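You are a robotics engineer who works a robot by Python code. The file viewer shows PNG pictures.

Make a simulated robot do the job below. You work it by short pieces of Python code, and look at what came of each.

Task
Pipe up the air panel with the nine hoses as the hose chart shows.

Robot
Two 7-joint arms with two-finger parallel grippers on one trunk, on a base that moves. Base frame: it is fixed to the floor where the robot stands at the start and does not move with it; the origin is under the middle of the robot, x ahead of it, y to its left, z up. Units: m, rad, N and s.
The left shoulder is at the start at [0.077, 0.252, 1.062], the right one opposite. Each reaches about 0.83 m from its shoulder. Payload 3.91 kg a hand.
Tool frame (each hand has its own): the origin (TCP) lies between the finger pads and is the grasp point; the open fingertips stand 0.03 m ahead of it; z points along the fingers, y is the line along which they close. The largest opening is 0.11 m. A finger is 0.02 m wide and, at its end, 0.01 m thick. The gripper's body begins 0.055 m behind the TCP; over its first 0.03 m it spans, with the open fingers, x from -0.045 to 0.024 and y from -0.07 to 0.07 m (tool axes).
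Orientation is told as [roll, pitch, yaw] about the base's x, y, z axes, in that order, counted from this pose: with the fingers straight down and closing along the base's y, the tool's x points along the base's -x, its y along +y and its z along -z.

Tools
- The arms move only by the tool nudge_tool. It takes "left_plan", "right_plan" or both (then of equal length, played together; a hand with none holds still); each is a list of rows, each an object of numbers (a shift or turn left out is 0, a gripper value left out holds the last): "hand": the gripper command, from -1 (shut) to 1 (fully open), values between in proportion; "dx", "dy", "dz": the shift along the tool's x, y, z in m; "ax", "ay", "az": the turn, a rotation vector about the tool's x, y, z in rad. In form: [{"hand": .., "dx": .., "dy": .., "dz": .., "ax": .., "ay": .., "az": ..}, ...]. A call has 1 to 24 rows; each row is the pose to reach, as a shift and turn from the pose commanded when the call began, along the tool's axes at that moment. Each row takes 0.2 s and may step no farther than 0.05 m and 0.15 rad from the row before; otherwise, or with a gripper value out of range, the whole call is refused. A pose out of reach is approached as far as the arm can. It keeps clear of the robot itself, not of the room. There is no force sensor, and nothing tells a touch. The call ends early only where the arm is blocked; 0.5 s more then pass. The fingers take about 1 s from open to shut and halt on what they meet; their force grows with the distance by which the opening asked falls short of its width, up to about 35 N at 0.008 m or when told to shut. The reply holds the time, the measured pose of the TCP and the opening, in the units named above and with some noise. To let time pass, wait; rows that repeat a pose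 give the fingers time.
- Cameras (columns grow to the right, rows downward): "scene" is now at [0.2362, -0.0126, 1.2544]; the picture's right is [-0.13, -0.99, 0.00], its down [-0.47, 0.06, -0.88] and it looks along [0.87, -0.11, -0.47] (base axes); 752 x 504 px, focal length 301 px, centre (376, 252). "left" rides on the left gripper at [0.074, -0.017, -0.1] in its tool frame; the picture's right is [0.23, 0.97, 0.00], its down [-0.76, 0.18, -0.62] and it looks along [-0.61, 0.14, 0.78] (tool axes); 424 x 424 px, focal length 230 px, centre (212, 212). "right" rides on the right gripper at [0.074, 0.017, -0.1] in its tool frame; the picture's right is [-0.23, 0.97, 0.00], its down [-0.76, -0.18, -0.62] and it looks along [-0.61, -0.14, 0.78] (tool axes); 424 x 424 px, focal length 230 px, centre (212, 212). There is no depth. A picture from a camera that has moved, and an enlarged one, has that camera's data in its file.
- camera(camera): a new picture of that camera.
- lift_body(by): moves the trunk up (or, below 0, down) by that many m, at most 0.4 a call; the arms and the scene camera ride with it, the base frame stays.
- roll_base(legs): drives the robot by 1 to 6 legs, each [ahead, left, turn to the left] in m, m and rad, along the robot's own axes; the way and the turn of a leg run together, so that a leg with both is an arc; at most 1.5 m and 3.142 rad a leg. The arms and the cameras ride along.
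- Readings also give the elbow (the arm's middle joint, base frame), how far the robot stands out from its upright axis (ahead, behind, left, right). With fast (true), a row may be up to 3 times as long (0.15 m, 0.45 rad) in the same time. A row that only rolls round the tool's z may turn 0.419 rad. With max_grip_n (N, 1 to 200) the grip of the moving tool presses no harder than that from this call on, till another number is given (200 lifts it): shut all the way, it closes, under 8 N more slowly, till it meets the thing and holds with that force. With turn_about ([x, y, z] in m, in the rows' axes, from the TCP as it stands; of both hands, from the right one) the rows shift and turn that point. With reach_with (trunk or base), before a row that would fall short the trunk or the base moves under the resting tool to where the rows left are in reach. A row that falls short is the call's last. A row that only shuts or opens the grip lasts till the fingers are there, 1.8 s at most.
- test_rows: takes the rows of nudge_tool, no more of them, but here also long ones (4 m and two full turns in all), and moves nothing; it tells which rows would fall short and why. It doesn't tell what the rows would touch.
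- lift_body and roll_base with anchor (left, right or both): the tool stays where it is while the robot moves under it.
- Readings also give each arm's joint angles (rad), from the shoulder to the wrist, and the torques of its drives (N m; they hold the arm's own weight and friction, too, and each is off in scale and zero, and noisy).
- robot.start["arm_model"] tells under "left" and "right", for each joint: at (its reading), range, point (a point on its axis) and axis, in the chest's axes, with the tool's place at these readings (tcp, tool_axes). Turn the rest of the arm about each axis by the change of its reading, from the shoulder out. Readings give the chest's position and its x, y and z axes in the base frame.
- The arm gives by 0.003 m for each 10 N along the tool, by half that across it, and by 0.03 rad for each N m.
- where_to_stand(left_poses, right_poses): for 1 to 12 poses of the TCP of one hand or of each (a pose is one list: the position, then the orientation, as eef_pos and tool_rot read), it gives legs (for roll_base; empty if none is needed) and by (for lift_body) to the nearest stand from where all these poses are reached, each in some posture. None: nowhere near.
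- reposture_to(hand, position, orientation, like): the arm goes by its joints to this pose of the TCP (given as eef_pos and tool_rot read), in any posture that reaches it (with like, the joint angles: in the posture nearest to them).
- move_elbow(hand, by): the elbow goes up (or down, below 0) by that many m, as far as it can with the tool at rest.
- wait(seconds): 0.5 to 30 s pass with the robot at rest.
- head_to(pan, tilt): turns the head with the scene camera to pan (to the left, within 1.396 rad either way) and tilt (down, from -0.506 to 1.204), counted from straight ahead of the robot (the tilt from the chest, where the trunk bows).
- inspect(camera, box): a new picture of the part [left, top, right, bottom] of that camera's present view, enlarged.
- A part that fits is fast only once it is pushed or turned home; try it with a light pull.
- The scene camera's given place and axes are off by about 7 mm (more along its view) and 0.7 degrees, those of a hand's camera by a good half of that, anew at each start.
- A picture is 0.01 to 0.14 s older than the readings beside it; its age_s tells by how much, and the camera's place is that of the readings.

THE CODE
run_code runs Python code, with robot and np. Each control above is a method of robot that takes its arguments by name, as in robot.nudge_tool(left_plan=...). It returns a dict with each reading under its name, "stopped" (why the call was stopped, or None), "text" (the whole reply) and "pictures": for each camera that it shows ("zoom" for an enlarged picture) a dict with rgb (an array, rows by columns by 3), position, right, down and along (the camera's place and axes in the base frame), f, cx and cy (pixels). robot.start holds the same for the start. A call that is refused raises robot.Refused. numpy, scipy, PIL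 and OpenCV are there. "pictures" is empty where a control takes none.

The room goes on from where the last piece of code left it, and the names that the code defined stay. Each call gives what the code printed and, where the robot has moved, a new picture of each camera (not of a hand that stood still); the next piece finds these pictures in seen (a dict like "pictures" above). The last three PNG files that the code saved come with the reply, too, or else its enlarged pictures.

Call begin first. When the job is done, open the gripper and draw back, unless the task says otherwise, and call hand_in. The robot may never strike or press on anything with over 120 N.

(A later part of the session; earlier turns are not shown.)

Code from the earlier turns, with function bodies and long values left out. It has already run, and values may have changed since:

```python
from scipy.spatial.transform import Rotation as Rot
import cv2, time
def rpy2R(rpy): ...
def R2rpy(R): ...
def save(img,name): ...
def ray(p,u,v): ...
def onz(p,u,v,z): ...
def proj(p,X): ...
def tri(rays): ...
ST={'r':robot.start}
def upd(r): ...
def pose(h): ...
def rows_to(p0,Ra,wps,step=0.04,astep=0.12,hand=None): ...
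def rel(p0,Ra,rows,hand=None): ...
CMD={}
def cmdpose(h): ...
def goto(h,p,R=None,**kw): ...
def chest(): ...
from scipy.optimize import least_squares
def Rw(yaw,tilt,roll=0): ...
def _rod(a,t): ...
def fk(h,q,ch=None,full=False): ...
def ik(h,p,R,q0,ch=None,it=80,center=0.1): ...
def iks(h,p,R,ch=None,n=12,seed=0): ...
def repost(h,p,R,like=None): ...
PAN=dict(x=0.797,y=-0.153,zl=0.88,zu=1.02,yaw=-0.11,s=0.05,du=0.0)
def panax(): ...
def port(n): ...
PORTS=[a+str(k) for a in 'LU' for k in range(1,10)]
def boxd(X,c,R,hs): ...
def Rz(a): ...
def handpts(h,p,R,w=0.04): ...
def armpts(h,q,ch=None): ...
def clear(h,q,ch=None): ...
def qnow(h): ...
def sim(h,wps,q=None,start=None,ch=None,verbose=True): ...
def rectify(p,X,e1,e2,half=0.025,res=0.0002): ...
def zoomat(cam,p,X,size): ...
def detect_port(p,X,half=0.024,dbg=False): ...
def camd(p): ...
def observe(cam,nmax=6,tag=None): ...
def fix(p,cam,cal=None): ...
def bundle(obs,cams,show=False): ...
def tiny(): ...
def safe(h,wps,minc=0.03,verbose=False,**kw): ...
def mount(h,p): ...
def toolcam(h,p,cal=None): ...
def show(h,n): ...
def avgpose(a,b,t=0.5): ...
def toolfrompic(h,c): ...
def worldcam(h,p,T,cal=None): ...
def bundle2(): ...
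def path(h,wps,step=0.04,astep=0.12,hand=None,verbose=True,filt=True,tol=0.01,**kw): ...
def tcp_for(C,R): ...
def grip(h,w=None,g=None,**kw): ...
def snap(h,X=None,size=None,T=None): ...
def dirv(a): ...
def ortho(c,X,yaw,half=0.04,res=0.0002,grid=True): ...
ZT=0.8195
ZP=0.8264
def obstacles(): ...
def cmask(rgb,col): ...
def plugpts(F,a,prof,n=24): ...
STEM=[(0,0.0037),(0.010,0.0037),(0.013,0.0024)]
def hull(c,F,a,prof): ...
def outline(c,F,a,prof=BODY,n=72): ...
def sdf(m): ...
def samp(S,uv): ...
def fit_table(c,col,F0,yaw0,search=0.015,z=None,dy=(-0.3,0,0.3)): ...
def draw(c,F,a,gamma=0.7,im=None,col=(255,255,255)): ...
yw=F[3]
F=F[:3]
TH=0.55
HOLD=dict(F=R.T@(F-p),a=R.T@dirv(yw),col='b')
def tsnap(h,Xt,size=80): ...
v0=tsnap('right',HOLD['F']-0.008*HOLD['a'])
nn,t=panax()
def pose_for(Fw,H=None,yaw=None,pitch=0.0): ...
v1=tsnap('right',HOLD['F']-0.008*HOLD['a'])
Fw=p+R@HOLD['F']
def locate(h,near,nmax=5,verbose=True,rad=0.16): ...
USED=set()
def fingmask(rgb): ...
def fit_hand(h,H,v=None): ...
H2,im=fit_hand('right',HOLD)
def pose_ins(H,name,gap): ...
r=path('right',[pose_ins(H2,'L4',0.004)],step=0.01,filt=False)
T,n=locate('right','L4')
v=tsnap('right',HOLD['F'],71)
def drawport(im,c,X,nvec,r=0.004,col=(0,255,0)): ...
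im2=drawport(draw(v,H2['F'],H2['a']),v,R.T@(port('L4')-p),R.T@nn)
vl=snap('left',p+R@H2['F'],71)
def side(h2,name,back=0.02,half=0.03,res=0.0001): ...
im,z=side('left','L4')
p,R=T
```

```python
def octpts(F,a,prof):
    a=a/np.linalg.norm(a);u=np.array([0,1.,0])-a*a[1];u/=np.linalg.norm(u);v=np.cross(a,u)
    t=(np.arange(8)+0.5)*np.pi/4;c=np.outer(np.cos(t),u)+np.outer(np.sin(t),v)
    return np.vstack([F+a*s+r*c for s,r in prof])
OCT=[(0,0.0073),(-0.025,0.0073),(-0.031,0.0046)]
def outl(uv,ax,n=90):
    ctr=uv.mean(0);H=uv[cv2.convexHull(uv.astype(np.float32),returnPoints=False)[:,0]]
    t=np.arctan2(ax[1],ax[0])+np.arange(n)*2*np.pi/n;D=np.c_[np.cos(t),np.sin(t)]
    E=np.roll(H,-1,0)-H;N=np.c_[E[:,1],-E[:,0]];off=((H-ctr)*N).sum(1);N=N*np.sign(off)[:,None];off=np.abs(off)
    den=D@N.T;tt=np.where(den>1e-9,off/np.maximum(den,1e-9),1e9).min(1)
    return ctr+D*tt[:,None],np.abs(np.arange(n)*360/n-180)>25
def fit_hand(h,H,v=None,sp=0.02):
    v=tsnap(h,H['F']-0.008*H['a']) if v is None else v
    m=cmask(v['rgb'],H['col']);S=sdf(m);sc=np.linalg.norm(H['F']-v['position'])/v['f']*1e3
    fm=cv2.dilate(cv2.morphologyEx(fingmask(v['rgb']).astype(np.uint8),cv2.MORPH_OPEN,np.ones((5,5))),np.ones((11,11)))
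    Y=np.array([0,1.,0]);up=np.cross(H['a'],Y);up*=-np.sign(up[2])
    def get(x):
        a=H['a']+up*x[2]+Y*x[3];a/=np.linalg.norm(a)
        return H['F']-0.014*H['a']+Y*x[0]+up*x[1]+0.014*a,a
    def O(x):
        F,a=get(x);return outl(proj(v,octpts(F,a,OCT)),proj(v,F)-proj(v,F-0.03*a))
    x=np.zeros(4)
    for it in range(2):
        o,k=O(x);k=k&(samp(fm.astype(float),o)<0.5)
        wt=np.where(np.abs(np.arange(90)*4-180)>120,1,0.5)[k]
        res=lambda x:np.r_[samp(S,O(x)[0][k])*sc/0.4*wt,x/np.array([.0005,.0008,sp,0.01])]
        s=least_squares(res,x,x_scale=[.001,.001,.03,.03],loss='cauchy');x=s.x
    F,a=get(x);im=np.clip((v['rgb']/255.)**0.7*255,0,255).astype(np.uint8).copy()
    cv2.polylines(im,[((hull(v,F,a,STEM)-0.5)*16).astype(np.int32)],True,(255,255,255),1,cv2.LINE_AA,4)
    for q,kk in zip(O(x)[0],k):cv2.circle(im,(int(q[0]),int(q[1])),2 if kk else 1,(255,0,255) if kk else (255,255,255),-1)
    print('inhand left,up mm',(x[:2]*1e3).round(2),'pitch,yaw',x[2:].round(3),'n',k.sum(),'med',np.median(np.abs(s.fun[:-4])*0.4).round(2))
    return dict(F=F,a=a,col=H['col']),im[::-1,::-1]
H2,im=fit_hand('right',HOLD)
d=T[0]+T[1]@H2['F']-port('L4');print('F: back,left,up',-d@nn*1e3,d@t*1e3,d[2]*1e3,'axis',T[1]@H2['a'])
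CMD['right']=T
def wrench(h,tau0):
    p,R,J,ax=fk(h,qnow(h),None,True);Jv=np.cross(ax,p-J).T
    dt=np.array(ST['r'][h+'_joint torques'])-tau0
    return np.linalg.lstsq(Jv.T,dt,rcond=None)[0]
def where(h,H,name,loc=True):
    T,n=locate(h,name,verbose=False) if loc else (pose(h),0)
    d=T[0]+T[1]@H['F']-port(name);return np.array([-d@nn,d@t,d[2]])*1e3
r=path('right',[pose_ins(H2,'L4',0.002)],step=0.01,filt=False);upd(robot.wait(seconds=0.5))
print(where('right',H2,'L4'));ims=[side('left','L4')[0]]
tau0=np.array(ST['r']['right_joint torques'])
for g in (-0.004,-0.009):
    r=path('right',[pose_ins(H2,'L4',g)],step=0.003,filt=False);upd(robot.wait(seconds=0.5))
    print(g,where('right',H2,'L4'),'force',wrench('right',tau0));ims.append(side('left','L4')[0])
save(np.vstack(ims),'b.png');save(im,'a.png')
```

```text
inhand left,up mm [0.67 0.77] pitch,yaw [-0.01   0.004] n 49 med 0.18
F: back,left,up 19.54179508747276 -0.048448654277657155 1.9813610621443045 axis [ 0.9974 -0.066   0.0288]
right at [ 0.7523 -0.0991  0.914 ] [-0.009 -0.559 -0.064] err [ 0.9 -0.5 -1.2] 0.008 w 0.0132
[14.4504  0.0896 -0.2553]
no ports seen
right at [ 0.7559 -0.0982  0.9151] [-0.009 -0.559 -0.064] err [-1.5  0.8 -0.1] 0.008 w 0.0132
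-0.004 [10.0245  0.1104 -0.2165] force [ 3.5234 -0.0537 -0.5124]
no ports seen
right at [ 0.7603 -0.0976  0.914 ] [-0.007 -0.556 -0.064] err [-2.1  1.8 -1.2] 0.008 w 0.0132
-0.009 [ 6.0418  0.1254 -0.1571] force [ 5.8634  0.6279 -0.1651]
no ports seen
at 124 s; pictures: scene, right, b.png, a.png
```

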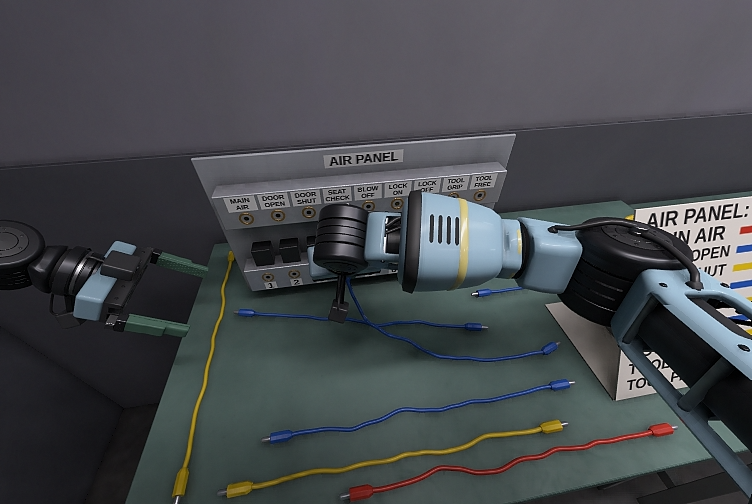

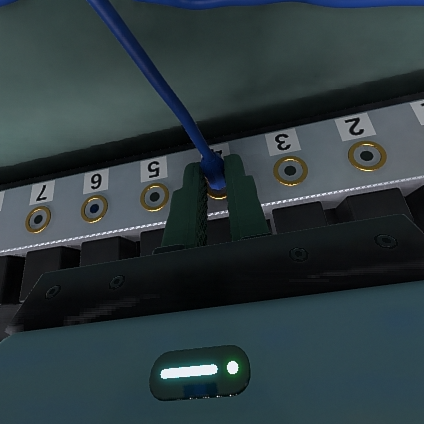

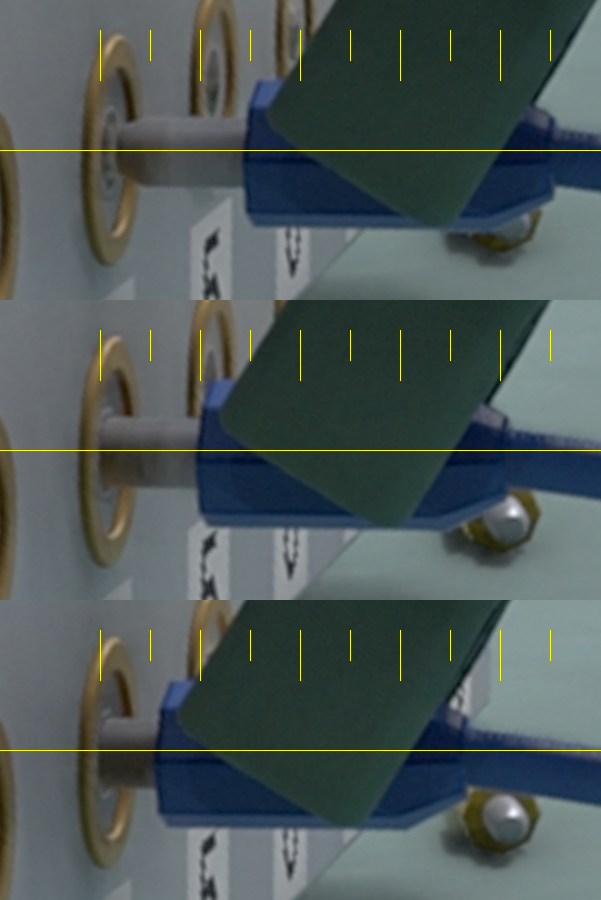

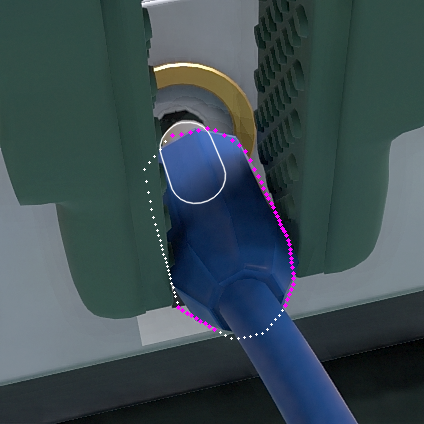

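```python
ims=[]
for g in (-0.012,-0.015,-0.018):
    r=path('right',[pose_ins(H2,'L4',g)],step=0.003,filt=False,verbose=False);upd(robot.wait(seconds=0.5))
    f=wrench('right',tau0);print(g,where('right',H2,'L4'),'force',f);ims.append(side('left','L4')[0])
    if f@nn>25:break
save(np.vstack(ims),'b.png')
```

```text
-0.012 [ 4.9358  0.1375 -0.1173] force [ 9.5889  0.2097 -0.3854]
no ports seen
-0.015 [ 1.3585 -1.7577  0.0846] force [14.9206  2.326  -0.5222]
no ports seen
-0.018 [-0.4489  0.2326 -0.0182] force [12.9573  1.9273 -0.3505]
no ports seen
at 127 s; pictures: scene, right, b.png
```

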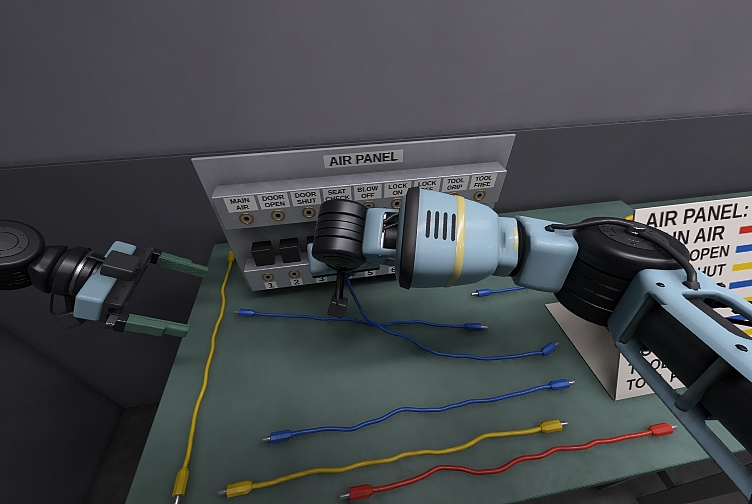

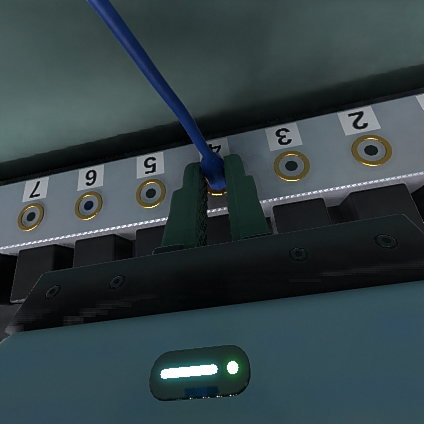

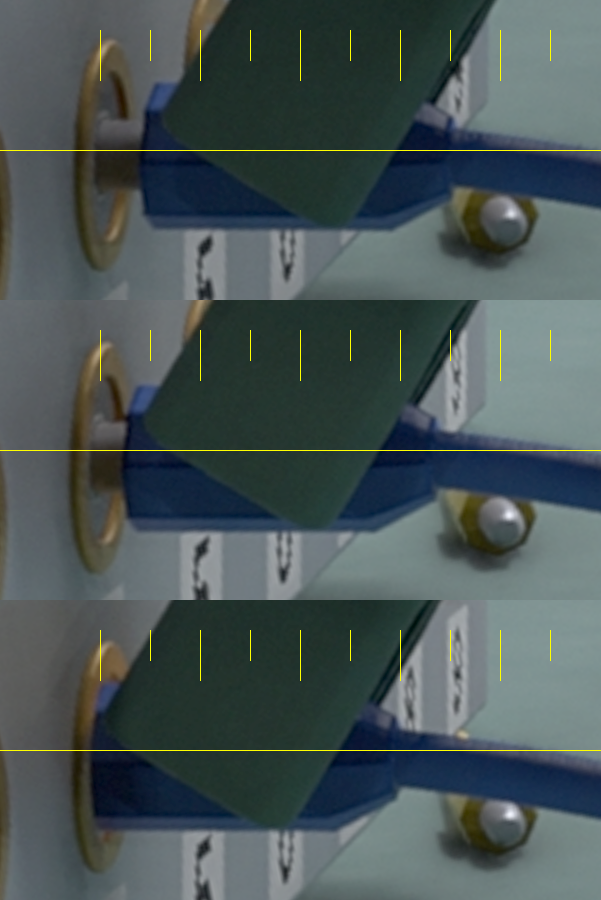

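```python
ims=[]
for g in (-0.020,-0.0115):
    r=path('right',[pose_ins(H2,'L4',g)],step=0.003,filt=False,verbose=False);upd(robot.wait(seconds=0.5))
    f=wrench('right',tau0);print(g,where('right',H2,'L4'),'force',f)
ims.append(side('left','L4')[0])
r=path('right',[pose_ins(H2,'L4',-0.0135)],step=0.003,filt=False,verbose=False)
grip('right',0.03)
p,R=cmdpose('right')
safe('right',[(p-R[:,2]*0.04,R),(p-R[:,2]*0.04+[-0.06,0,0.08],R)])
USED.add('L4')
ims.append(side('left','L4')[0]);save(np.vstack(ims),'b.png')
safe('left',[((0.66,0.25,1.05),Rw(-1.0,0.6)),((0.55,0.36,1.15),Rw(-0.3,0.6))])
safe('right',[((0.58,-0.33,1.2),Rw(0,0.6))])
```

```text
no ports seen
-0.02 [-7.0001 -0.0475  0.    ] force [18.5455  3.406  -2.4251]
-0.0115 [-0.4179  0.2235 -0.1008] force [-2.5425 -2.8203  1.2633]
no ports seen
SKIP right [ 0.6857 -0.0982  1.0291] margin 0.41153282302625116 err 5.907330006044142e-16 [('hand-upper', 0.026), ('hand-valves', 0.054), ('hand-plate', 0.064), ('arm-chart', 0.075)]
no ports seen
left at [0.5504 0.3618 1.1474] [-0.    -0.604 -0.298] err [ 0.4  1.8 -2.6] 0.004 w 0.1102
   clr [(0.24, 'arm-table2'), (0.304, 'arm-table')] q [ 2.33  1.81 -1.12  2.34  1.82 -1.57  0.39]
SKIP right [ 0.58 -0.33  1.2 ] margin 0.284353094135658 err 5.209151392920853e-16 [('hand-upper', 0.028), ('hand-valves', 0.058), ('arm-chart', 0.058), ('hand-plate', 0.066)]
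at 133 s; pictures: scene, right, left, b.png
```

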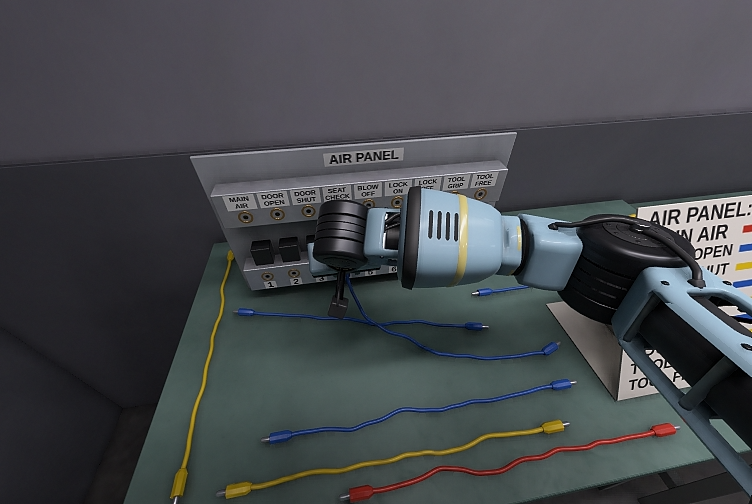

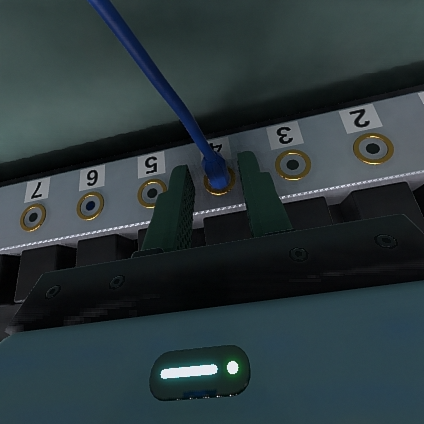

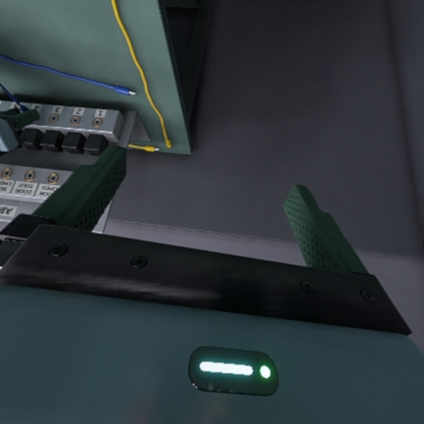

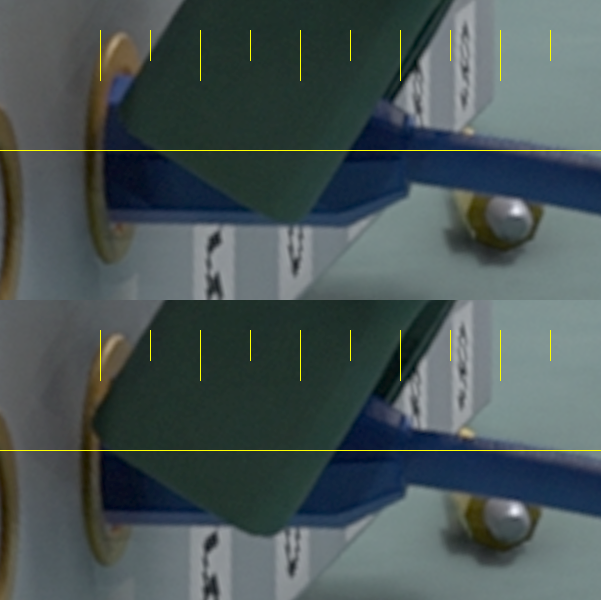

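```python
p,R=cmdpose('right')
safe('right',[(p-R[:,2]*0.04,R),(p-R[:,2]*0.04+[-0.06,0,0.08],R)],minc=0.015)
safe('right',[((0.58,-0.33,1.2),Rw(0,0.6))])
def scam():
    return fix(robot.camera(camera='scene')['pictures']['scene'],'scene')
def topmap(c=None,z=None,name='m.png',marks=()):
    c=scam() if c is None else c;z=ZP if z is None else z
    res=0.00125;xs=np.arange(1.0,0.35,-res);ys=np.arange(0.3,-0.75,-res)
    Y,Xx=np.meshgrid(ys,xs);uv=proj(c,np.stack([Xx,Y,np.full_like(Xx,z)],-1).reshape(-1,3)).reshape(len(xs),len(ys),2).astype(np.float32)
    im=cv2.remap(c['rgb'],uv[...,0]-0.5,uv[...,1]-0.5,cv2.INTER_CUBIC);im=np.clip((im/255.)**0.8*255,0,255).astype(np.uint8).copy()
    for x in np.arange(0.4,1.0,0.1):
        i=int(round((1.0-x)/res));cv2.putText(im,'%.1f'%x,(0,i+4),0,0.4,(255,255,255),1)
        for y in np.arange(-0.7,0.29,0.1):
            j=int(round((0.3-y)/res));cv2.drawMarker(im,(j,i),(255,255,255),cv2.MARKER_CROSS,5,1)
    for y in np.arange(-0.7,0.29,0.1):cv2.putText(im,'%.1f'%y,(int((0.3-y)/res)-14,len(xs)-4),0,0.4,(255,255,255),1)
    save(im,name);return c
c=topmap()
```

```text
right at [ 0.6847 -0.0961  1.0283] [-0.002 -0.565 -0.072] err [-1.   2.1 -0.8] 0.006 w 0.0301
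   clr [(0.079, 'arm-chart'), (0.101, 'hand-upper')] q [ 2.01  0.3  -1.38  1.9   1.04 -1.73  1.48]
right at [ 0.5809 -0.3276  1.1998] [-0.007 -0.598  0.004] err [ 0.9  2.4 -0.2] 0.006 w 0.0301
   clr [(0.194, 'hand-chart'), (0.198, 'arm-chart')] q [ 2.28  1.02 -1.03  2.21  1.58 -1.82  1.06]
at 136 s; pictures: scene, right, m.png
```

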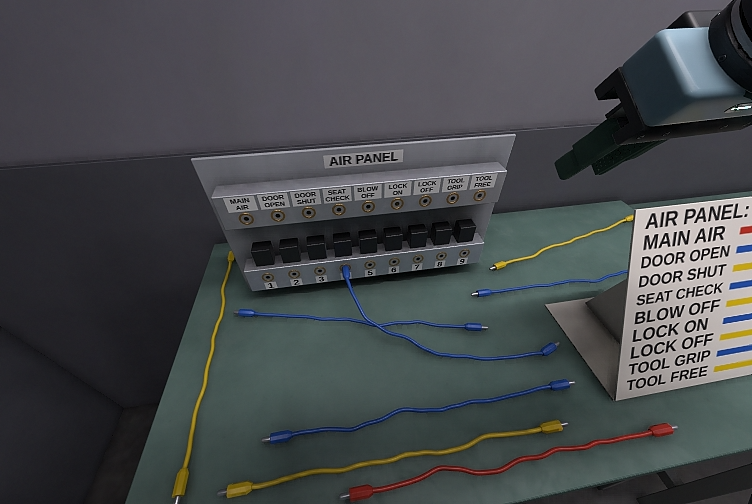

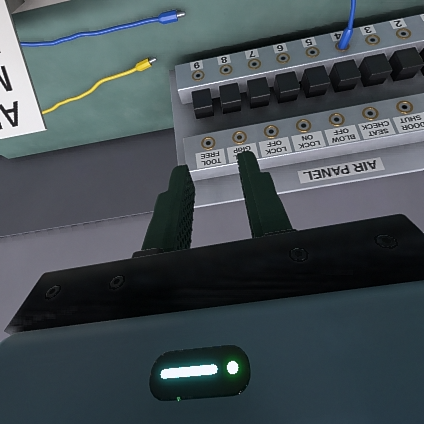

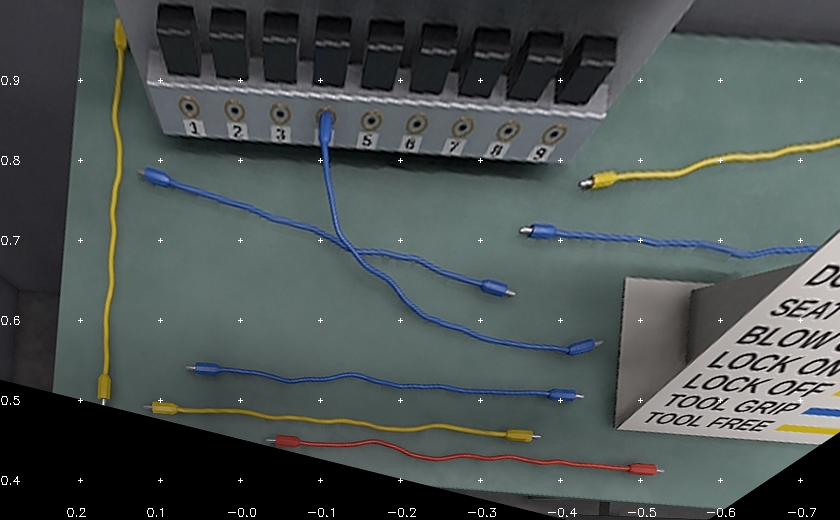

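```python
def axv(yaw,pit): return np.array([np.cos(yaw)*np.cos(pit),np.sin(yaw)*np.cos(pit),np.sin(pit)])
def fit_multi(views,col,F0,yaw0,sz=0.002,sp=0.05):
    Ss=[sdf(cmask(c['rgb'],col)) for c in views];sc=[np.linalg.norm(F0-c['position'])/c['f']*1e3 for c in views]
    ks=[]
    for c in views:
        o,k=outline(c,F0,dirv(yaw0));ks.append(k&(o>2).all(1)&(o<422).all(1))
    def res(x):
        out=[]
        for c,S,s,k in zip(views,Ss,sc,ks):
            o,_=outline(c,x[:3],axv(x[3],x[4]));out.append(samp(S,o[k])*s/0.4*0.5)
        return np.concatenate(out+[[(x[2]-0.015*x[4]-ZP)/sz,x[4]/sp]])
    o=least_squares(res,np.r_[F0,yaw0,0],x_scale=[.002,.002,.002,.1,.1],loss='soft_l1',f_scale=0.5,max_nfev=40)
    return o.x[:3],o.x[3],o.x[4],float(np.median(np.abs(o.fun[:-2]))*0.8)
def near(a,b): return b+(a-b+np.pi)%(2*np.pi)-np.pi
def turn_wps(h,p,yaw,th,yaw_from=None):
    p0,Ra=cmdpose(h);e=R2rpy(Ra);y0=near(e[2],YAW[h]) if yaw_from is None else yaw_from
    n=max(1,int(np.ceil(abs(yaw-y0)/0.8)));YAW[h]=yaw
    return [(p0+(np.array(p)-p0)*i/n,Rw(y0+(yaw-y0)*i/n,-e[1]+(th+e[1])*i/n)) for i in range(1,n+1)]
YAW={'left':-0.3,'right':0.}
def go(h,p,yaw,th=0.55,minc=0.03,**kw):
    y0=YAW[h];r=safe(h,turn_wps(h,p,yaw,th),minc=minc,**kw)
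    if r is None: YAW[h]=y0;raise RuntimeError('skipped')
    if r.get('bad'): raise RuntimeError('move fell short')
    return r
def goC(h,C,yaw,th=0.55,**kw): return go(h,tcp_for(C,Rw(yaw,th)),yaw,th,**kw)
PK={}
def look_plug(h,col,F0,yaw0,th=0.55,w=0.036,hz=0.075,search=0.015,minc=0.03):
    F0=np.array([F0[0],F0[1],ZP]);grip(h,w)
    goC(h,F0-dirv(yaw0)*0.005+[0,0,hz],yaw0,th-0.15,minc=minc,verbose=False);upd(robot.wait(seconds=0.5))
    v=snap(h,F0-dirv(yaw0)*0.012,110);F,yw,e=fit_table(v,col,F0,yaw0,search)
    print('plug',F,round(yw,3),'rms',round(e,2))
    PK.update(h=h,col=col,F=F,yaw=near(yw,yaw0),v=v,th=th,e=e,im=draw(v,F,dirv(yw))[::-1,::-1]);return e
def down_plug(minc=0.03,back=0.020,clr=0.002):
    h,col,F,yw,th=[PK[k] for k in('h','col','F','yaw','th')]
    C=F-dirv(yw)*back;C[2]=ZT+0.022
    goC(h,C,yw,th,minc=minc,verbose=False);upd(robot.wait(seconds=0.5));v2=snap(h,F-dirv(yw)*0.012,90)
    F,yw,pit,e=fit_multi([PK['v'],v2],col,F,yw);print('2 views',F,round(yw,3),'pitch',round(pit,3),'med',round(e,2))
    PK.update(F=F,yaw=yw,pit=pit,v2=v2,im=np.hstack([draw(v,F,axv(yw,pit))[::-1,::-1] for v in(PK['v'],v2)]))
    zc=F[2]-back*np.sin(pit)
    if e>0.45 or abs(zc-ZP)>0.003 or abs(pit)>0.15: save(PK['im'],'a.png');raise RuntimeError('odd plug')
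    C=F-dirv(yw)*back;C[2]=ZT+clr+np.clip(zc-ZP,-0.001,0.002)*0.7
    goC(h,C,yw,th,minc=minc,step=0.01,verbose=False,filt=False)
def close_plug(lift=0.06):
    global HOLD
    h,col,F,yw,pit=[PK[k] for k in('h','col','F','yaw','pit')];p,R=cmdpose(h)
    Ft=R.T@(F-p);a=R.T@axv(yw,pit*0.5);Ft[1]=0;a[1]=0;a/=np.linalg.norm(a);HOLD=dict(F=Ft,a=a,col=col)
    r=grip(h,g=-1);w=r[h+'_gripper_width'];print('width',w)
    if not 0.012<w<0.0155: save(PK['im'],'a.png');raise RuntimeError('odd width')
    path(h,[(p+[0,0,lift],R)],verbose=False)
    H,im=fit_hand(h,HOLD);PK['im']=np.hstack([PK['im'],im]);save(PK['im'],'a.png')
def pick(h,col,F0,yaw0,th=0.55,minc=0.03,w=0.036,**kw):
    e=look_plug(h,col,F0,yaw0,th,w=w,minc=minc,**kw)
    if e>0.9: save(PK['im'],'a.png');raise RuntimeError('poor fit')
    down_plug(minc);close_plug()
go('right',(0.56,-0.1,1.05),0.7)
pick('right','b',(0.541,0.055),1.53)
```

```text
right at [ 0.5593 -0.1008  1.0479] [-0.003 -0.548  0.699] err [-0.7 -0.8 -2.1] 0.004 w 0.0301
   clr [(0.07, 'arm-chart'), (0.155, 'arm-chartback')] q [ 2.03  0.55 -1.28  2.34  1.31 -1.48  0.99]
right at [0.5414 0.0478 0.9319] [ 0.001 -0.401  1.528] err [ 0.7  0.3 -1. ] 0.002 w 0.0364
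   clr [(0.106, 'arm-chart'), (0.152, 'hand-table')] q [ 1.87  0.14 -1.5   1.92  1.37 -1.28  0.15]
plug [0.5397 0.0543 0.8264] 1.506 rms 0.35
right at [0.5393 0.0272 0.8735] [-0.002 -0.549  1.507] err [ 1.3 -0.   1.2] 0.002 w 0.0364
   clr [(0.062, 'arm-chart'), (0.08, 'hand-table')] q [ 1.71  0.28 -1.57  2.01  1.18 -1.07  0.13]
2 views [0.5399 0.0515 0.8279] 1.472 pitch -0.233 med 0.22
Traceback (most recent call last):
  File "code35", line 57, in <module>
    pick('right','b',(0.541,0.055),1.53)
    ~~~~^^^^^^^^^^^^^^^^^^^^^^^^^^^^^^^^
  File "code35", line 55, in pick
    down_plug(minc);close_plug()
    ~~~~~~~~~^^^^^^
  File "code35", line 41, in down_plug
    if e>0.45 or abs(zc-ZP)>0.003 or abs(pit)>0.15: save(PK['im'],'a.png');raise RuntimeError('odd plug')
                                                                           ^^^^^^^^^^^^^^^^^^^^^^^^^^^^^^
RuntimeError: odd plug
at 143 s; pictures: scene, right, a.png
```

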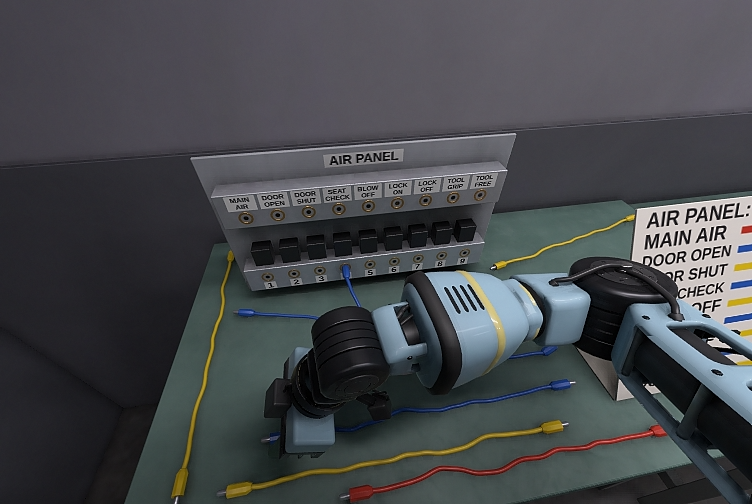

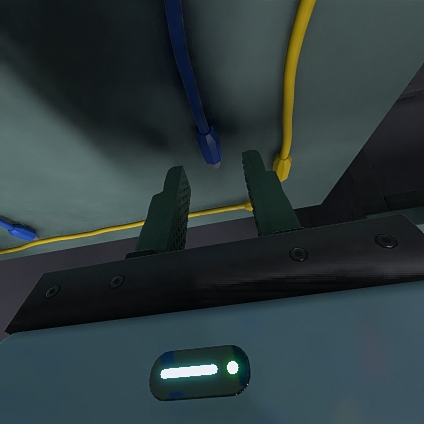

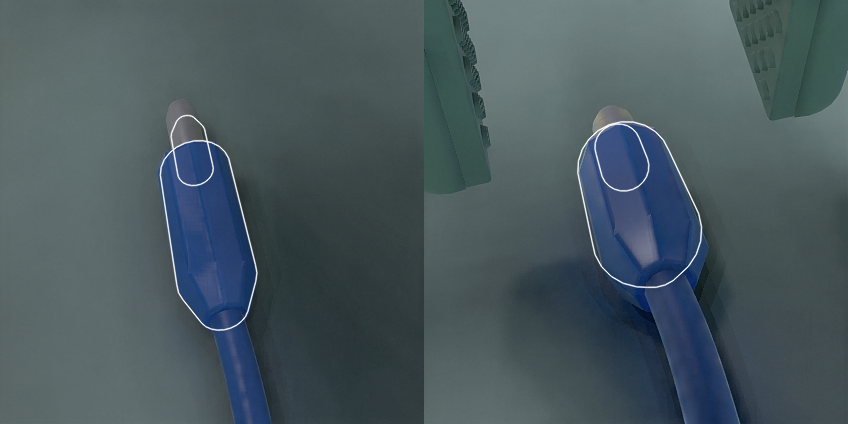

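```python
def fit_multi(views,col,F0,yaw0,sz=0.0006):
    Ss=[sdf(cmask(c['rgb'],col)) for c in views];sc=[np.linalg.norm(F0-c['position'])/c['f']*1e3 for c in views]
    ks=[]
    for c in views:
        o,k=outline(c,F0,dirv(yaw0));ks.append(k&(o>2).all(1)&(o<422).all(1))
    W=np.where(np.abs(np.arange(72)*5-180)>70,1,0.4)
    def res(x):
        out=[]
        for c,S,s,k in zip(views,Ss,sc,ks):
            o,_=outline(c,x[:3],dirv(x[3]));out.append(samp(S,o[k])*s/0.4*0.5*W[k])
        return np.concatenate(out+[[(x[2]-ZP)/sz]])
    o=least_squares(res,np.r_[F0,yaw0],x_scale=[.002,.002,.002,.1],loss='soft_l1',f_scale=0.5,max_nfev=40)
    return o.x[:3],o.x[3],0.0,float(np.median(np.abs(o.fun[:-1]))*0.8)
PK.update(F=np.array([0.5397,0.0543,ZP]),yaw=1.506)
down_plug();close_plug()
m=cmask(PK['v2']['rgb'],'b');save(np.hstack([PK['im'],np.dstack([m[::-1,::-1]*255]*3).astype(np.uint8)]),'a.png')
```

```text
right at [0.5387 0.0272 0.8742] [-0.002 -0.547  1.507] err [ 0.8 -0.   1.9] 0.003 w 0.0364
   clr [(0.062, 'arm-chart'), (0.08, 'hand-table')] q [ 1.71  0.28 -1.57  2.    1.18 -1.08  0.13]
2 views [0.5401 0.054  0.8266] 1.486 pitch 0.0 med 0.23
right at [0.5382 0.0277 0.8531] [-0.001 -0.547  1.486] err [0.4 0.7 0.7] 0.003 w 0.0364
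   clr [(0.06, 'hand-table'), (0.062, 'arm-chart')] q [ 1.68  0.28 -1.6   1.99  1.13 -1.05  0.14]
width 0.0135
inhand left,up mm [0.45 1.08] pitch,yaw [-0.068  0.008] n 36 med 0.22
at 146 s; pictures: scene, right, a.png
```

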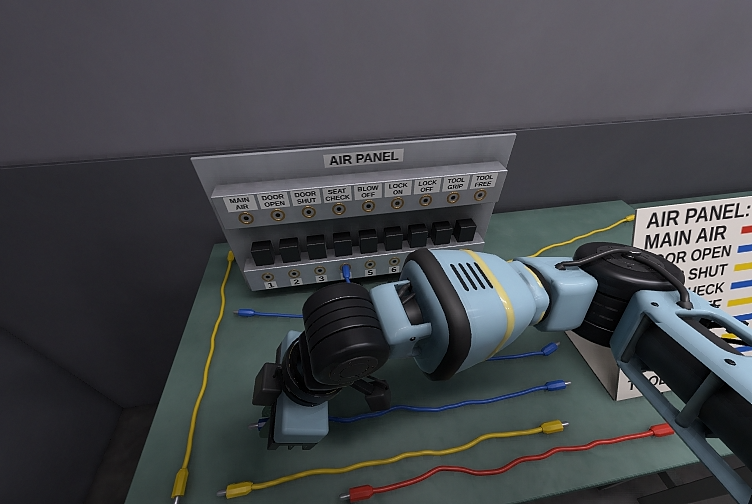

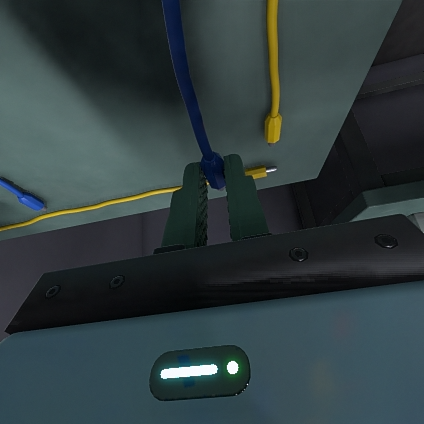

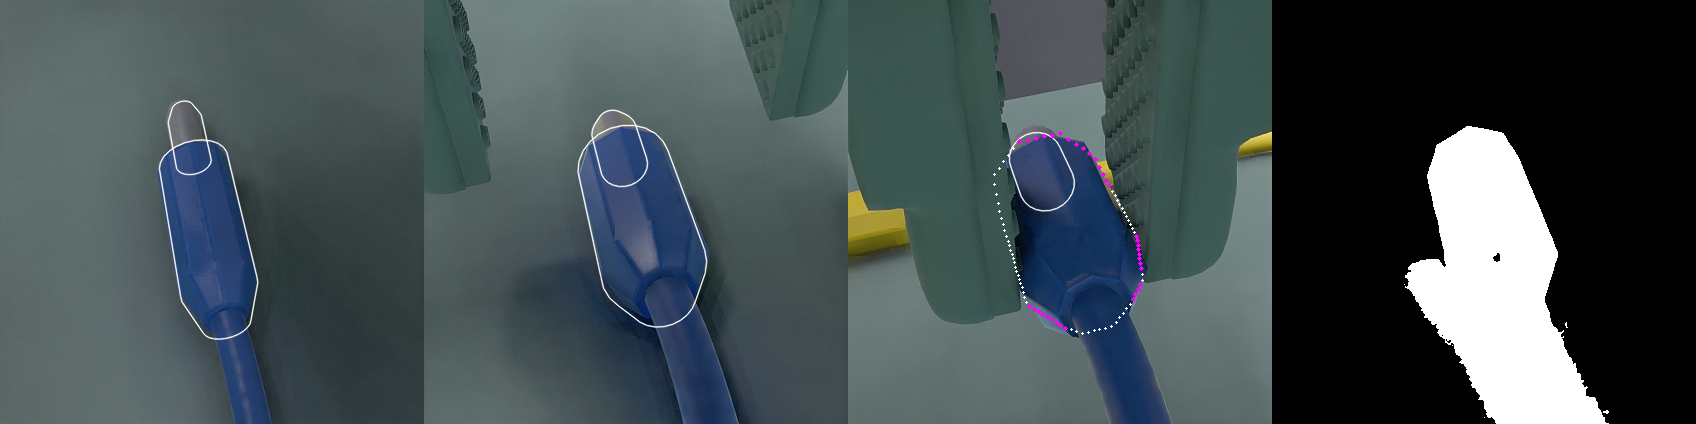

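```python
def fit_hand(h,H,v=None,sp=0.01):
    v=tsnap(h,H['F']-0.008*H['a']) if v is None else v
    m=cmask(v['rgb'],H['col']);S=sdf(m);sc=np.linalg.norm(H['F']-v['position'])/v['f']*1e3
    fm=cv2.dilate(cv2.morphologyEx(fingmask(v['rgb']).astype(np.uint8),cv2.MORPH_OPEN,np.ones((5,5))),np.ones((7,7)))
    Y=np.array([0,1.,0]);up=np.cross(H['a'],Y);up*=-np.sign(up[2])
    def get(x):
        a=H['a']+up*x[2]+Y*x[3];a/=np.linalg.norm(a)
        return H['F']-0.014*H['a']+Y*x[0]+up*x[1]+0.014*a,a
    def O(x):
        F,a=get(x);return outl(proj(v,octpts(F,a,OCT)),proj(v,F)-proj(v,F-0.03*a))
    x=np.zeros(4);ang=np.abs(np.arange(90)*4-180)
    for it in range(2):
        o,k=O(x);k=k&(samp(fm.astype(float),o)<0.5)&(ang>65)
        wt=np.where(ang>135,1,0.5)[k]
        res=lambda x:np.r_[samp(S,O(x)[0][k])*sc/0.4*wt,x/np.array([.0004,.001,sp,0.005])]
        s=least_squares(res,x,x_scale=[.001,.001,.03,.03],loss='soft_l1');x=s.x
    F,a=get(x);im=np.clip((v['rgb']/255.)**0.7*255,0,255).astype(np.uint8).copy()
    cv2.polylines(im,[((hull(v,F,a,STEM)-0.5)*16).astype(np.int32)],True,(255,255,255),1,cv2.LINE_AA,4)
    for q,kk in zip(O(x)[0],k):cv2.circle(im,(int(q[0]),int(q[1])),2 if kk else 1,(255,0,255) if kk else (255,255,255),-1)
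    print('inhand left,up mm',(x[:2]*1e3).round(2),'pitch,yaw',x[2:].round(3),'n',k.sum(),'med',np.median(np.abs(s.fun[:-4])*0.4).round(2))
    return dict(F=F,a=a,col=H['col'],x=x),im[::-1,::-1]
def locate(h,near,nmax=5,verbose=True,rad=0.16,T=None,sp=0.0012):
    T=cmdpose(h) if T is None else T
    c=snap(h,T=T);c0=[]
    for n in sorted(PORTS,key=lambda n:np.linalg.norm(port(n)-port(near))):
        if n in USED or np.linalg.norm(port(n)-port(near))>rad+0.1:continue
        u,v=proj(c,port(n))
        if not(12<u<412 and 12<v<260):continue
        if detect_port(c,port(n),0.017) is None: continue
        dist=np.linalg.norm(port(n)-c['position']);zr=zoomat(h,c,port(n),int(max(71,0.05*230/dist)))
        d=detect_port(worldcam(h,zr,T),port(n),0.017)
        if d is not None and 0.0076<d[3]<0.0087:c0.append((n,camd(zr),d[0]))
        if len(c0)>=nmax:break
    if not c0: print('no ports seen');return T,0
    def TT(x):return T[0]+x[:3],T[1]@Rot.from_rotvec(x[3:]).as_matrix()
    def res(x):
        out=[]
        for n,z,uv in c0:
            cc=worldcam(h,z,TT(x));out+=list((proj(cc,port(n))-uv)/cc['f']/0.0008)
        return np.r_[out,x[:3]/sp,x[3:]/0.003]
    s=least_squares(res,np.zeros(6),x_scale=0.001,loss='soft_l1')
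    if verbose:print('locate',[n for n,_,_ in c0],'d',(s.x[:3]*1e3).round(2),s.x[3:].round(4),'res',np.abs(s.fun[:-6]).max().round(1))
    return TT(s.x),len(c0)
def where(h,H,name):
    T,n=locate(h,name,verbose=False,T=pose(h),nmax=4)
    d=T[0]+T[1]@H['F']-port(name);return np.array([-d@nn,d@t,d[2]])*1e3
INS={}
def settle(s=0.5): return upd(robot.wait(seconds=s))
def align(h,name,minc=0.015):
    p,R=pose_ins(HOLD,name,0.022);th=-R2rpy(R)[1];go(h,p,PAN['yaw'],th,minc=minc,verbose=False);settle()
    H,im=fit_hand(h,HOLD);T,n=locate(h,name)
    if n:CMD[h]=T
    path(h,[pose_ins(H,name,0.003)],step=0.01,filt=False,verbose=False);settle()
    T,n=locate(h,name)
    if n:CMD[h]=T
    path(h,[pose_ins(H,name,0.0015)],step=0.01,filt=False,verbose=False);settle()
    v=tsnap(h,H['F'],71);p,R=cmdpose(h)
    im2=drawport(np.clip((v['rgb']/255.)**0.7*255,0,255).astype(np.uint8).copy(),v,R.T@(port(name)-p),R.T@nn)[::-1,::-1]
    INS.update(h=h,name=name,H=H,im=np.hstack([im,im2]),tau0=np.array(ST['r'][h+'_joint torques']));save(INS['im'],'b.png')
def push(gs=(-0.003,-0.007),ge=-0.0195):
    h,name,H,tau0=[INS[k] for k in('h','name','H','tau0')]
    mv=lambda g,st=0.002:(path(h,[pose_ins(H,name,g)],step=st,filt=False,verbose=False,tol=0.012),settle())
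    for g in gs:
        mv(g);f=wrench(h,tau0);print('gap',g,'force',f.round(1))
    w=where(h,H,name);print('F back,left,up',w.round(1))
    if f@nn>11 or w[0]>10.5:
        mv(0.004);raise RuntimeError('did not enter')
    mv(-0.014);print('force',wrench(h,tau0).round(1));mv(ge);f=wrench(h,tau0);w=where(h,H,name);print('home: force',f.round(1),'F',w.round(1))
    if w[0]>1.2:
        mv(ge-0.003);f=wrench(h,tau0);w=where(h,H,name);print('again: force',f.round(1),'F',w.round(1))
    mv(-0.0105);f=wrench(h,tau0);w2=where(h,H,name);print('pull: force',f.round(1),'F',w2.round(1))
    mv(-0.013)
    if w[0]>1.2 or w2[0]>1.2: raise RuntimeError('not home?')
def release(up=0.08):
    h,name=INS['h'],INS['name'];USED.add(name);grip(h,0.03);p,R=cmdpose(h)
    path(h,[(p-R[:,2]*0.03,R)],verbose=False);settle()
    v=snap(h,port(name)-nn*0.01,80);im=draw(v,port(name),nn)[::-1,::-1]
    save(np.hstack([INS['im'],im]),'b.png')
    safe(h,[(p-R[:,2]*0.05+[-0.05,0,up],R)],minc=0.01,verbose=False)
go('right',(0.62,-0.0,0.95),0.7)
align('right','L3');push();release()
```

```text
right at [0.6217 0.0011 0.9496] [ 0.003 -0.548  0.697] err [ 1.7  1.1 -0.4] 0.004 w 0.0135
   clr [(0.075, 'arm-chart'), (0.121, 'hand-upper')] q [ 1.83  0.24 -1.44  1.99  0.98 -1.39  0.93]
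right at [ 0.7341 -0.0461  0.9162] [-0.001 -0.554 -0.075] err [-1.1  0.5  0.3] 0.006 w 0.0135
   clr [(0.053, 'hand-upper'), (0.063, 'hand-valves')] q [ 1.78  0.13 -1.44  1.59  0.77 -1.57  1.38]
inhand left,up mm [0.44 0.23] pitch,yaw [-0.     0.002] n 31 med 0.2
locate ['L2', 'L1', 'L5', 'L6', 'L7'] d [-0.   -0.37 -0.19] [-0.0002  0.0001 -0.0012] res 0.3
locate ['L2', 'L1', 'L5', 'L6'] d [0.36 0.78 0.24] [ 0.     -0.0001 -0.0008] res 0.2
gap -0.003 force [ 2.9 -0.9  2.1]
gap -0.007 force [ 3.9 -0.5  1.2]
F back,left,up [ 7.  -0.1 -0.4]
force [13.6  1.7  0.1]
home: force [16.1  1.2  0.7] F [-1.  -0.  -0.3]
pull: force [-7.6 -4.3  2.3] F [-1.   0.  -0.4]
right at [ 0.6939 -0.0485  1.0386] [-0.001 -0.551 -0.07 ] err [-0.1 -0.8  0.3] 0.002 w 0.0304
   clr [(0.097, 'hand-upper'), (0.109, 'arm-chart')] q [ 1.97  0.14 -1.31  1.75  0.98 -1.79  1.44]
at 164 s; pictures: scene, right, b.png
```

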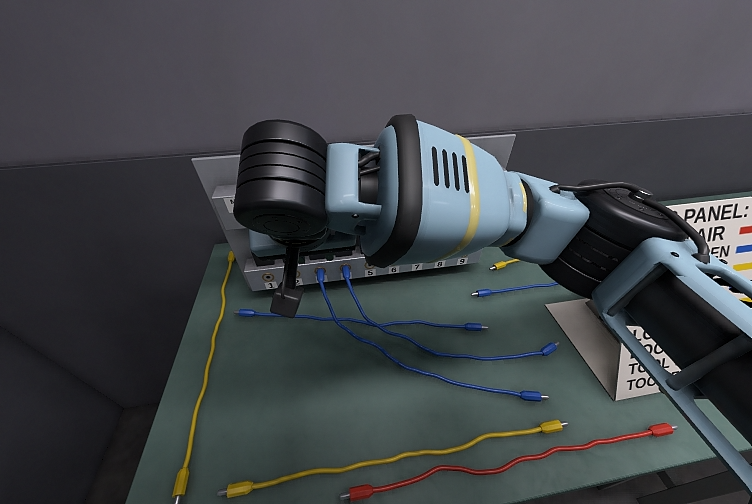

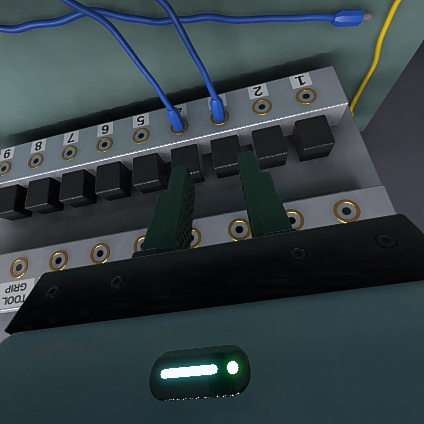

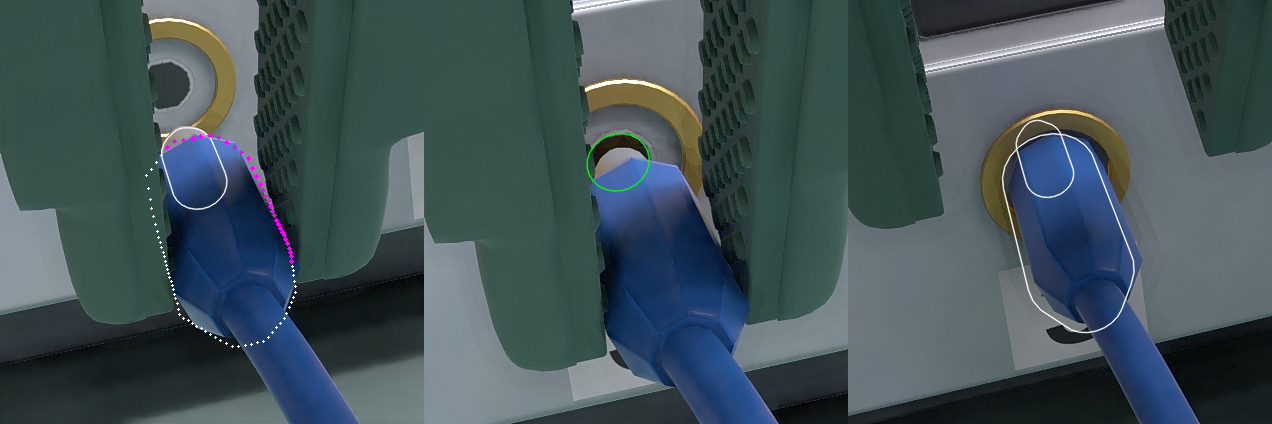

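```python
def park(h):
    if h=='right': go(h,(0.56,-0.38,1.22),0,0.6,verbose=False)
    else: go(h,(0.55,0.36,1.15),-0.3,0.6,verbose=False)
park('right')
def simC(h,Cs,**kw):
    y0=YAW[h];p,R=cmdpose(h);wps=[];yp=y0
    for C,yaw,th in Cs:
        pt=tcp_for(C,Rw(yaw,th));n=max(1,int(np.ceil(abs(yaw-yp)/0.8)))
        wps+=[(p+(pt-p)*i/n,Rw(yp+(yaw-yp)*i/n,th)) for i in range(1,n+1)];p=pt;yp=yaw
    return sim(h,wps,**kw)
simC('left',[((0.55,0,1.0),-1,0.5),((0.456,-0.35,0.9),-1.65,0.4),((0.456,-0.345,0.822),-1.65,0.55)])
simC('right',[((0.55,-0.25,1.05),-1,0.5),((0.456,-0.35,0.9),-1.65,0.4),((0.456,-0.345,0.822),-1.65,0.55)])
simC('left',[((0.55,0,1.0),-1,0.5),((0.57,-0.42,0.9),-1.3,0.4),((0.57,-0.42,0.822),-1.3,0.55)])
simC('right',[((0.55,-0.25,1.05),-1,0.5),((0.57,-0.42,0.9),-1.3,0.4),((0.57,-0.42,0.822),-1.3,0.55)])
upd(robot.head_to(pan=-0.1,tilt=0.9))
c=topmap()
```

```text
right at [ 0.5604 -0.3812  1.2192] [ 0.002 -0.597 -0.004] err [ 0.4 -1.2 -0.8] 0.004 w 0.0304
   clr [(0.202, 'hand-chart'), (0.237, 'arm-chart')] q [ 2.3   1.17 -0.99  2.18  1.66 -1.82  0.91]
sim left q [ 1.65 -0.29 -1.65  1.49  1.06 -1.05  0.28] margin 0.01 err 0.038 elbow [0.54 0.06 1.02] [('hand-table', 0.058), ('hand-chart', 0.121), ('arm-table', 0.141), ('hand-chartfoot', 0.163)]
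sim right q [ 1.64  0.86 -1.65  2.42  1.1  -2.    2.99] margin 0.01 err 0.047 elbow [ 0.41 -0.54  1.05] [('hand-table', 0.058), ('arm-chart', 0.095), ('arm-chartback', 0.113), ('hand-chart', 0.118)]
sim left q [ 1.67 -0.39 -1.58  0.88  1.08 -0.98  0.27] margin 0.01 err 0.171 elbow [0.52 0.03 1.04] [('hand-upper', 0.023), ('hand-table', 0.037), ('hand-valves', 0.037), ('hand-lower', 0.048)]
sim right q [ 1.86  1.   -1.79  2.17  0.92 -1.74  2.43] margin 0.14 err 0.000 elbow [ 0.39 -0.57  1.1 ] [('hand-chart', 0.046), ('hand-table', 0.058), ('arm-chart', 0.072), ('hand-chartfoot', 0.105)]
at 168 s; pictures: scene, right, m.png
```

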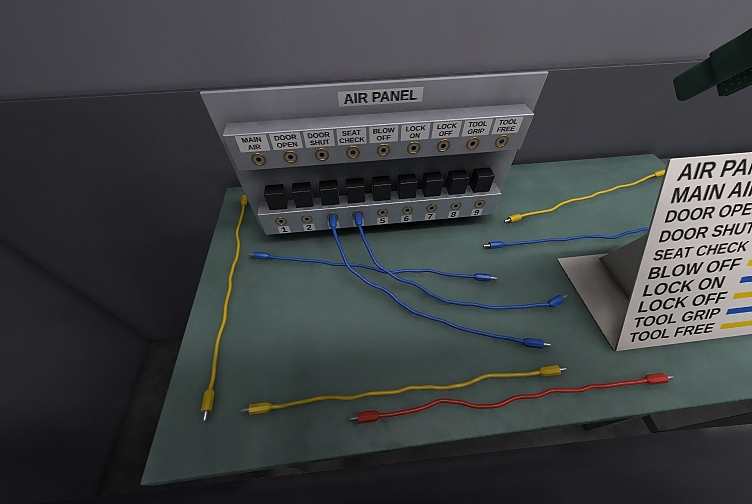

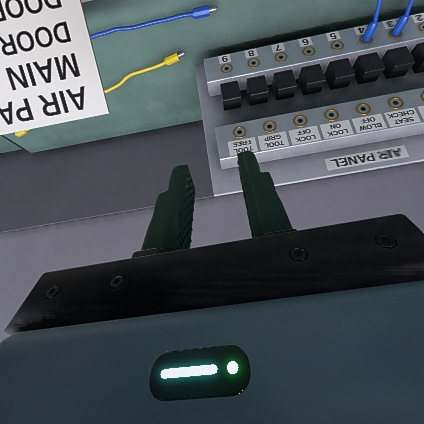

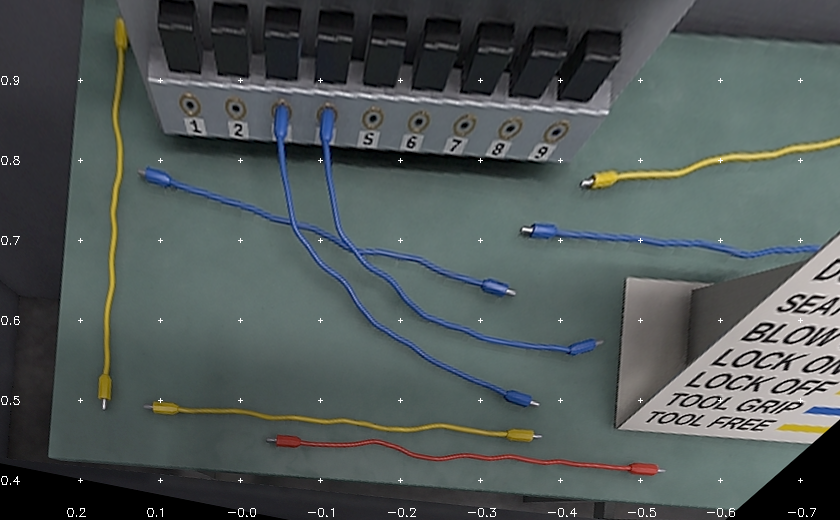

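```python
def basemove(ahead=0,left=0,turn=0,minc=0.05):
    cp,cR=chest();x,y,hd=ST['r']['robot x, y, heading'];o=np.array([x,y,0])
    for s in (0.33,0.66,1):
        o2=o+Rz(hd+turn*s/2)@np.array([ahead,left,0])*s;ch=(o2+Rz(turn*s)@(cp-o),Rz(turn*s)@cR)
        for h in('left','right'):
            c=clear(h,qnow(h),ch)[0]
            if c[0]<minc: raise RuntimeError('base move too close %s %s'%(h,c))
    r=upd(robot.roll_base(legs=[[ahead,left,turn]]));CMD.clear()
    for h in YAW:YAW[h]+=turn
    print('base',r['robot x, y, heading'],r['stopped'],[l for l in r['text'].split('\n') if 'short' in l or 'bump' in l],[clear(h,qnow(h))[0] for h in('left','right')])
basemove(0,-0.13)
go('left',(0.55,0.0,1.02),-1.0)
pick('left','y',(0.456,-0.363),-1.64)
```

```text
base [0.165, -0.1593, -0.097] None [] [(0.24135923321366964, 'arm-table2'), (0.19910389310066923, 'hand-chart')]
SKIP left [0.55 0.   1.02] margin 0.009999999999999787 err 0.027092597847985383 [('hand-upper', 0.176), ('hand-plate', 0.213), ('hand-valves', 0.225), ('hand-table', 0.227)]
Traceback (most recent call last):
  File "code39", line 13, in <module>
    go('left',(0.55,0.0,1.02),-1.0)
    ~~^^^^^^^^^^^^^^^^^^^^^^^^^^^^^
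  File "code35", line 23, in go
    if r is None: YAW[h]=y0;raise RuntimeError('skipped')
                            ^^^^^^^^^^^^^^^^^^^^^^^^^^^^^
RuntimeError: skipped
at 170 s; pictures: scene, right, left
```

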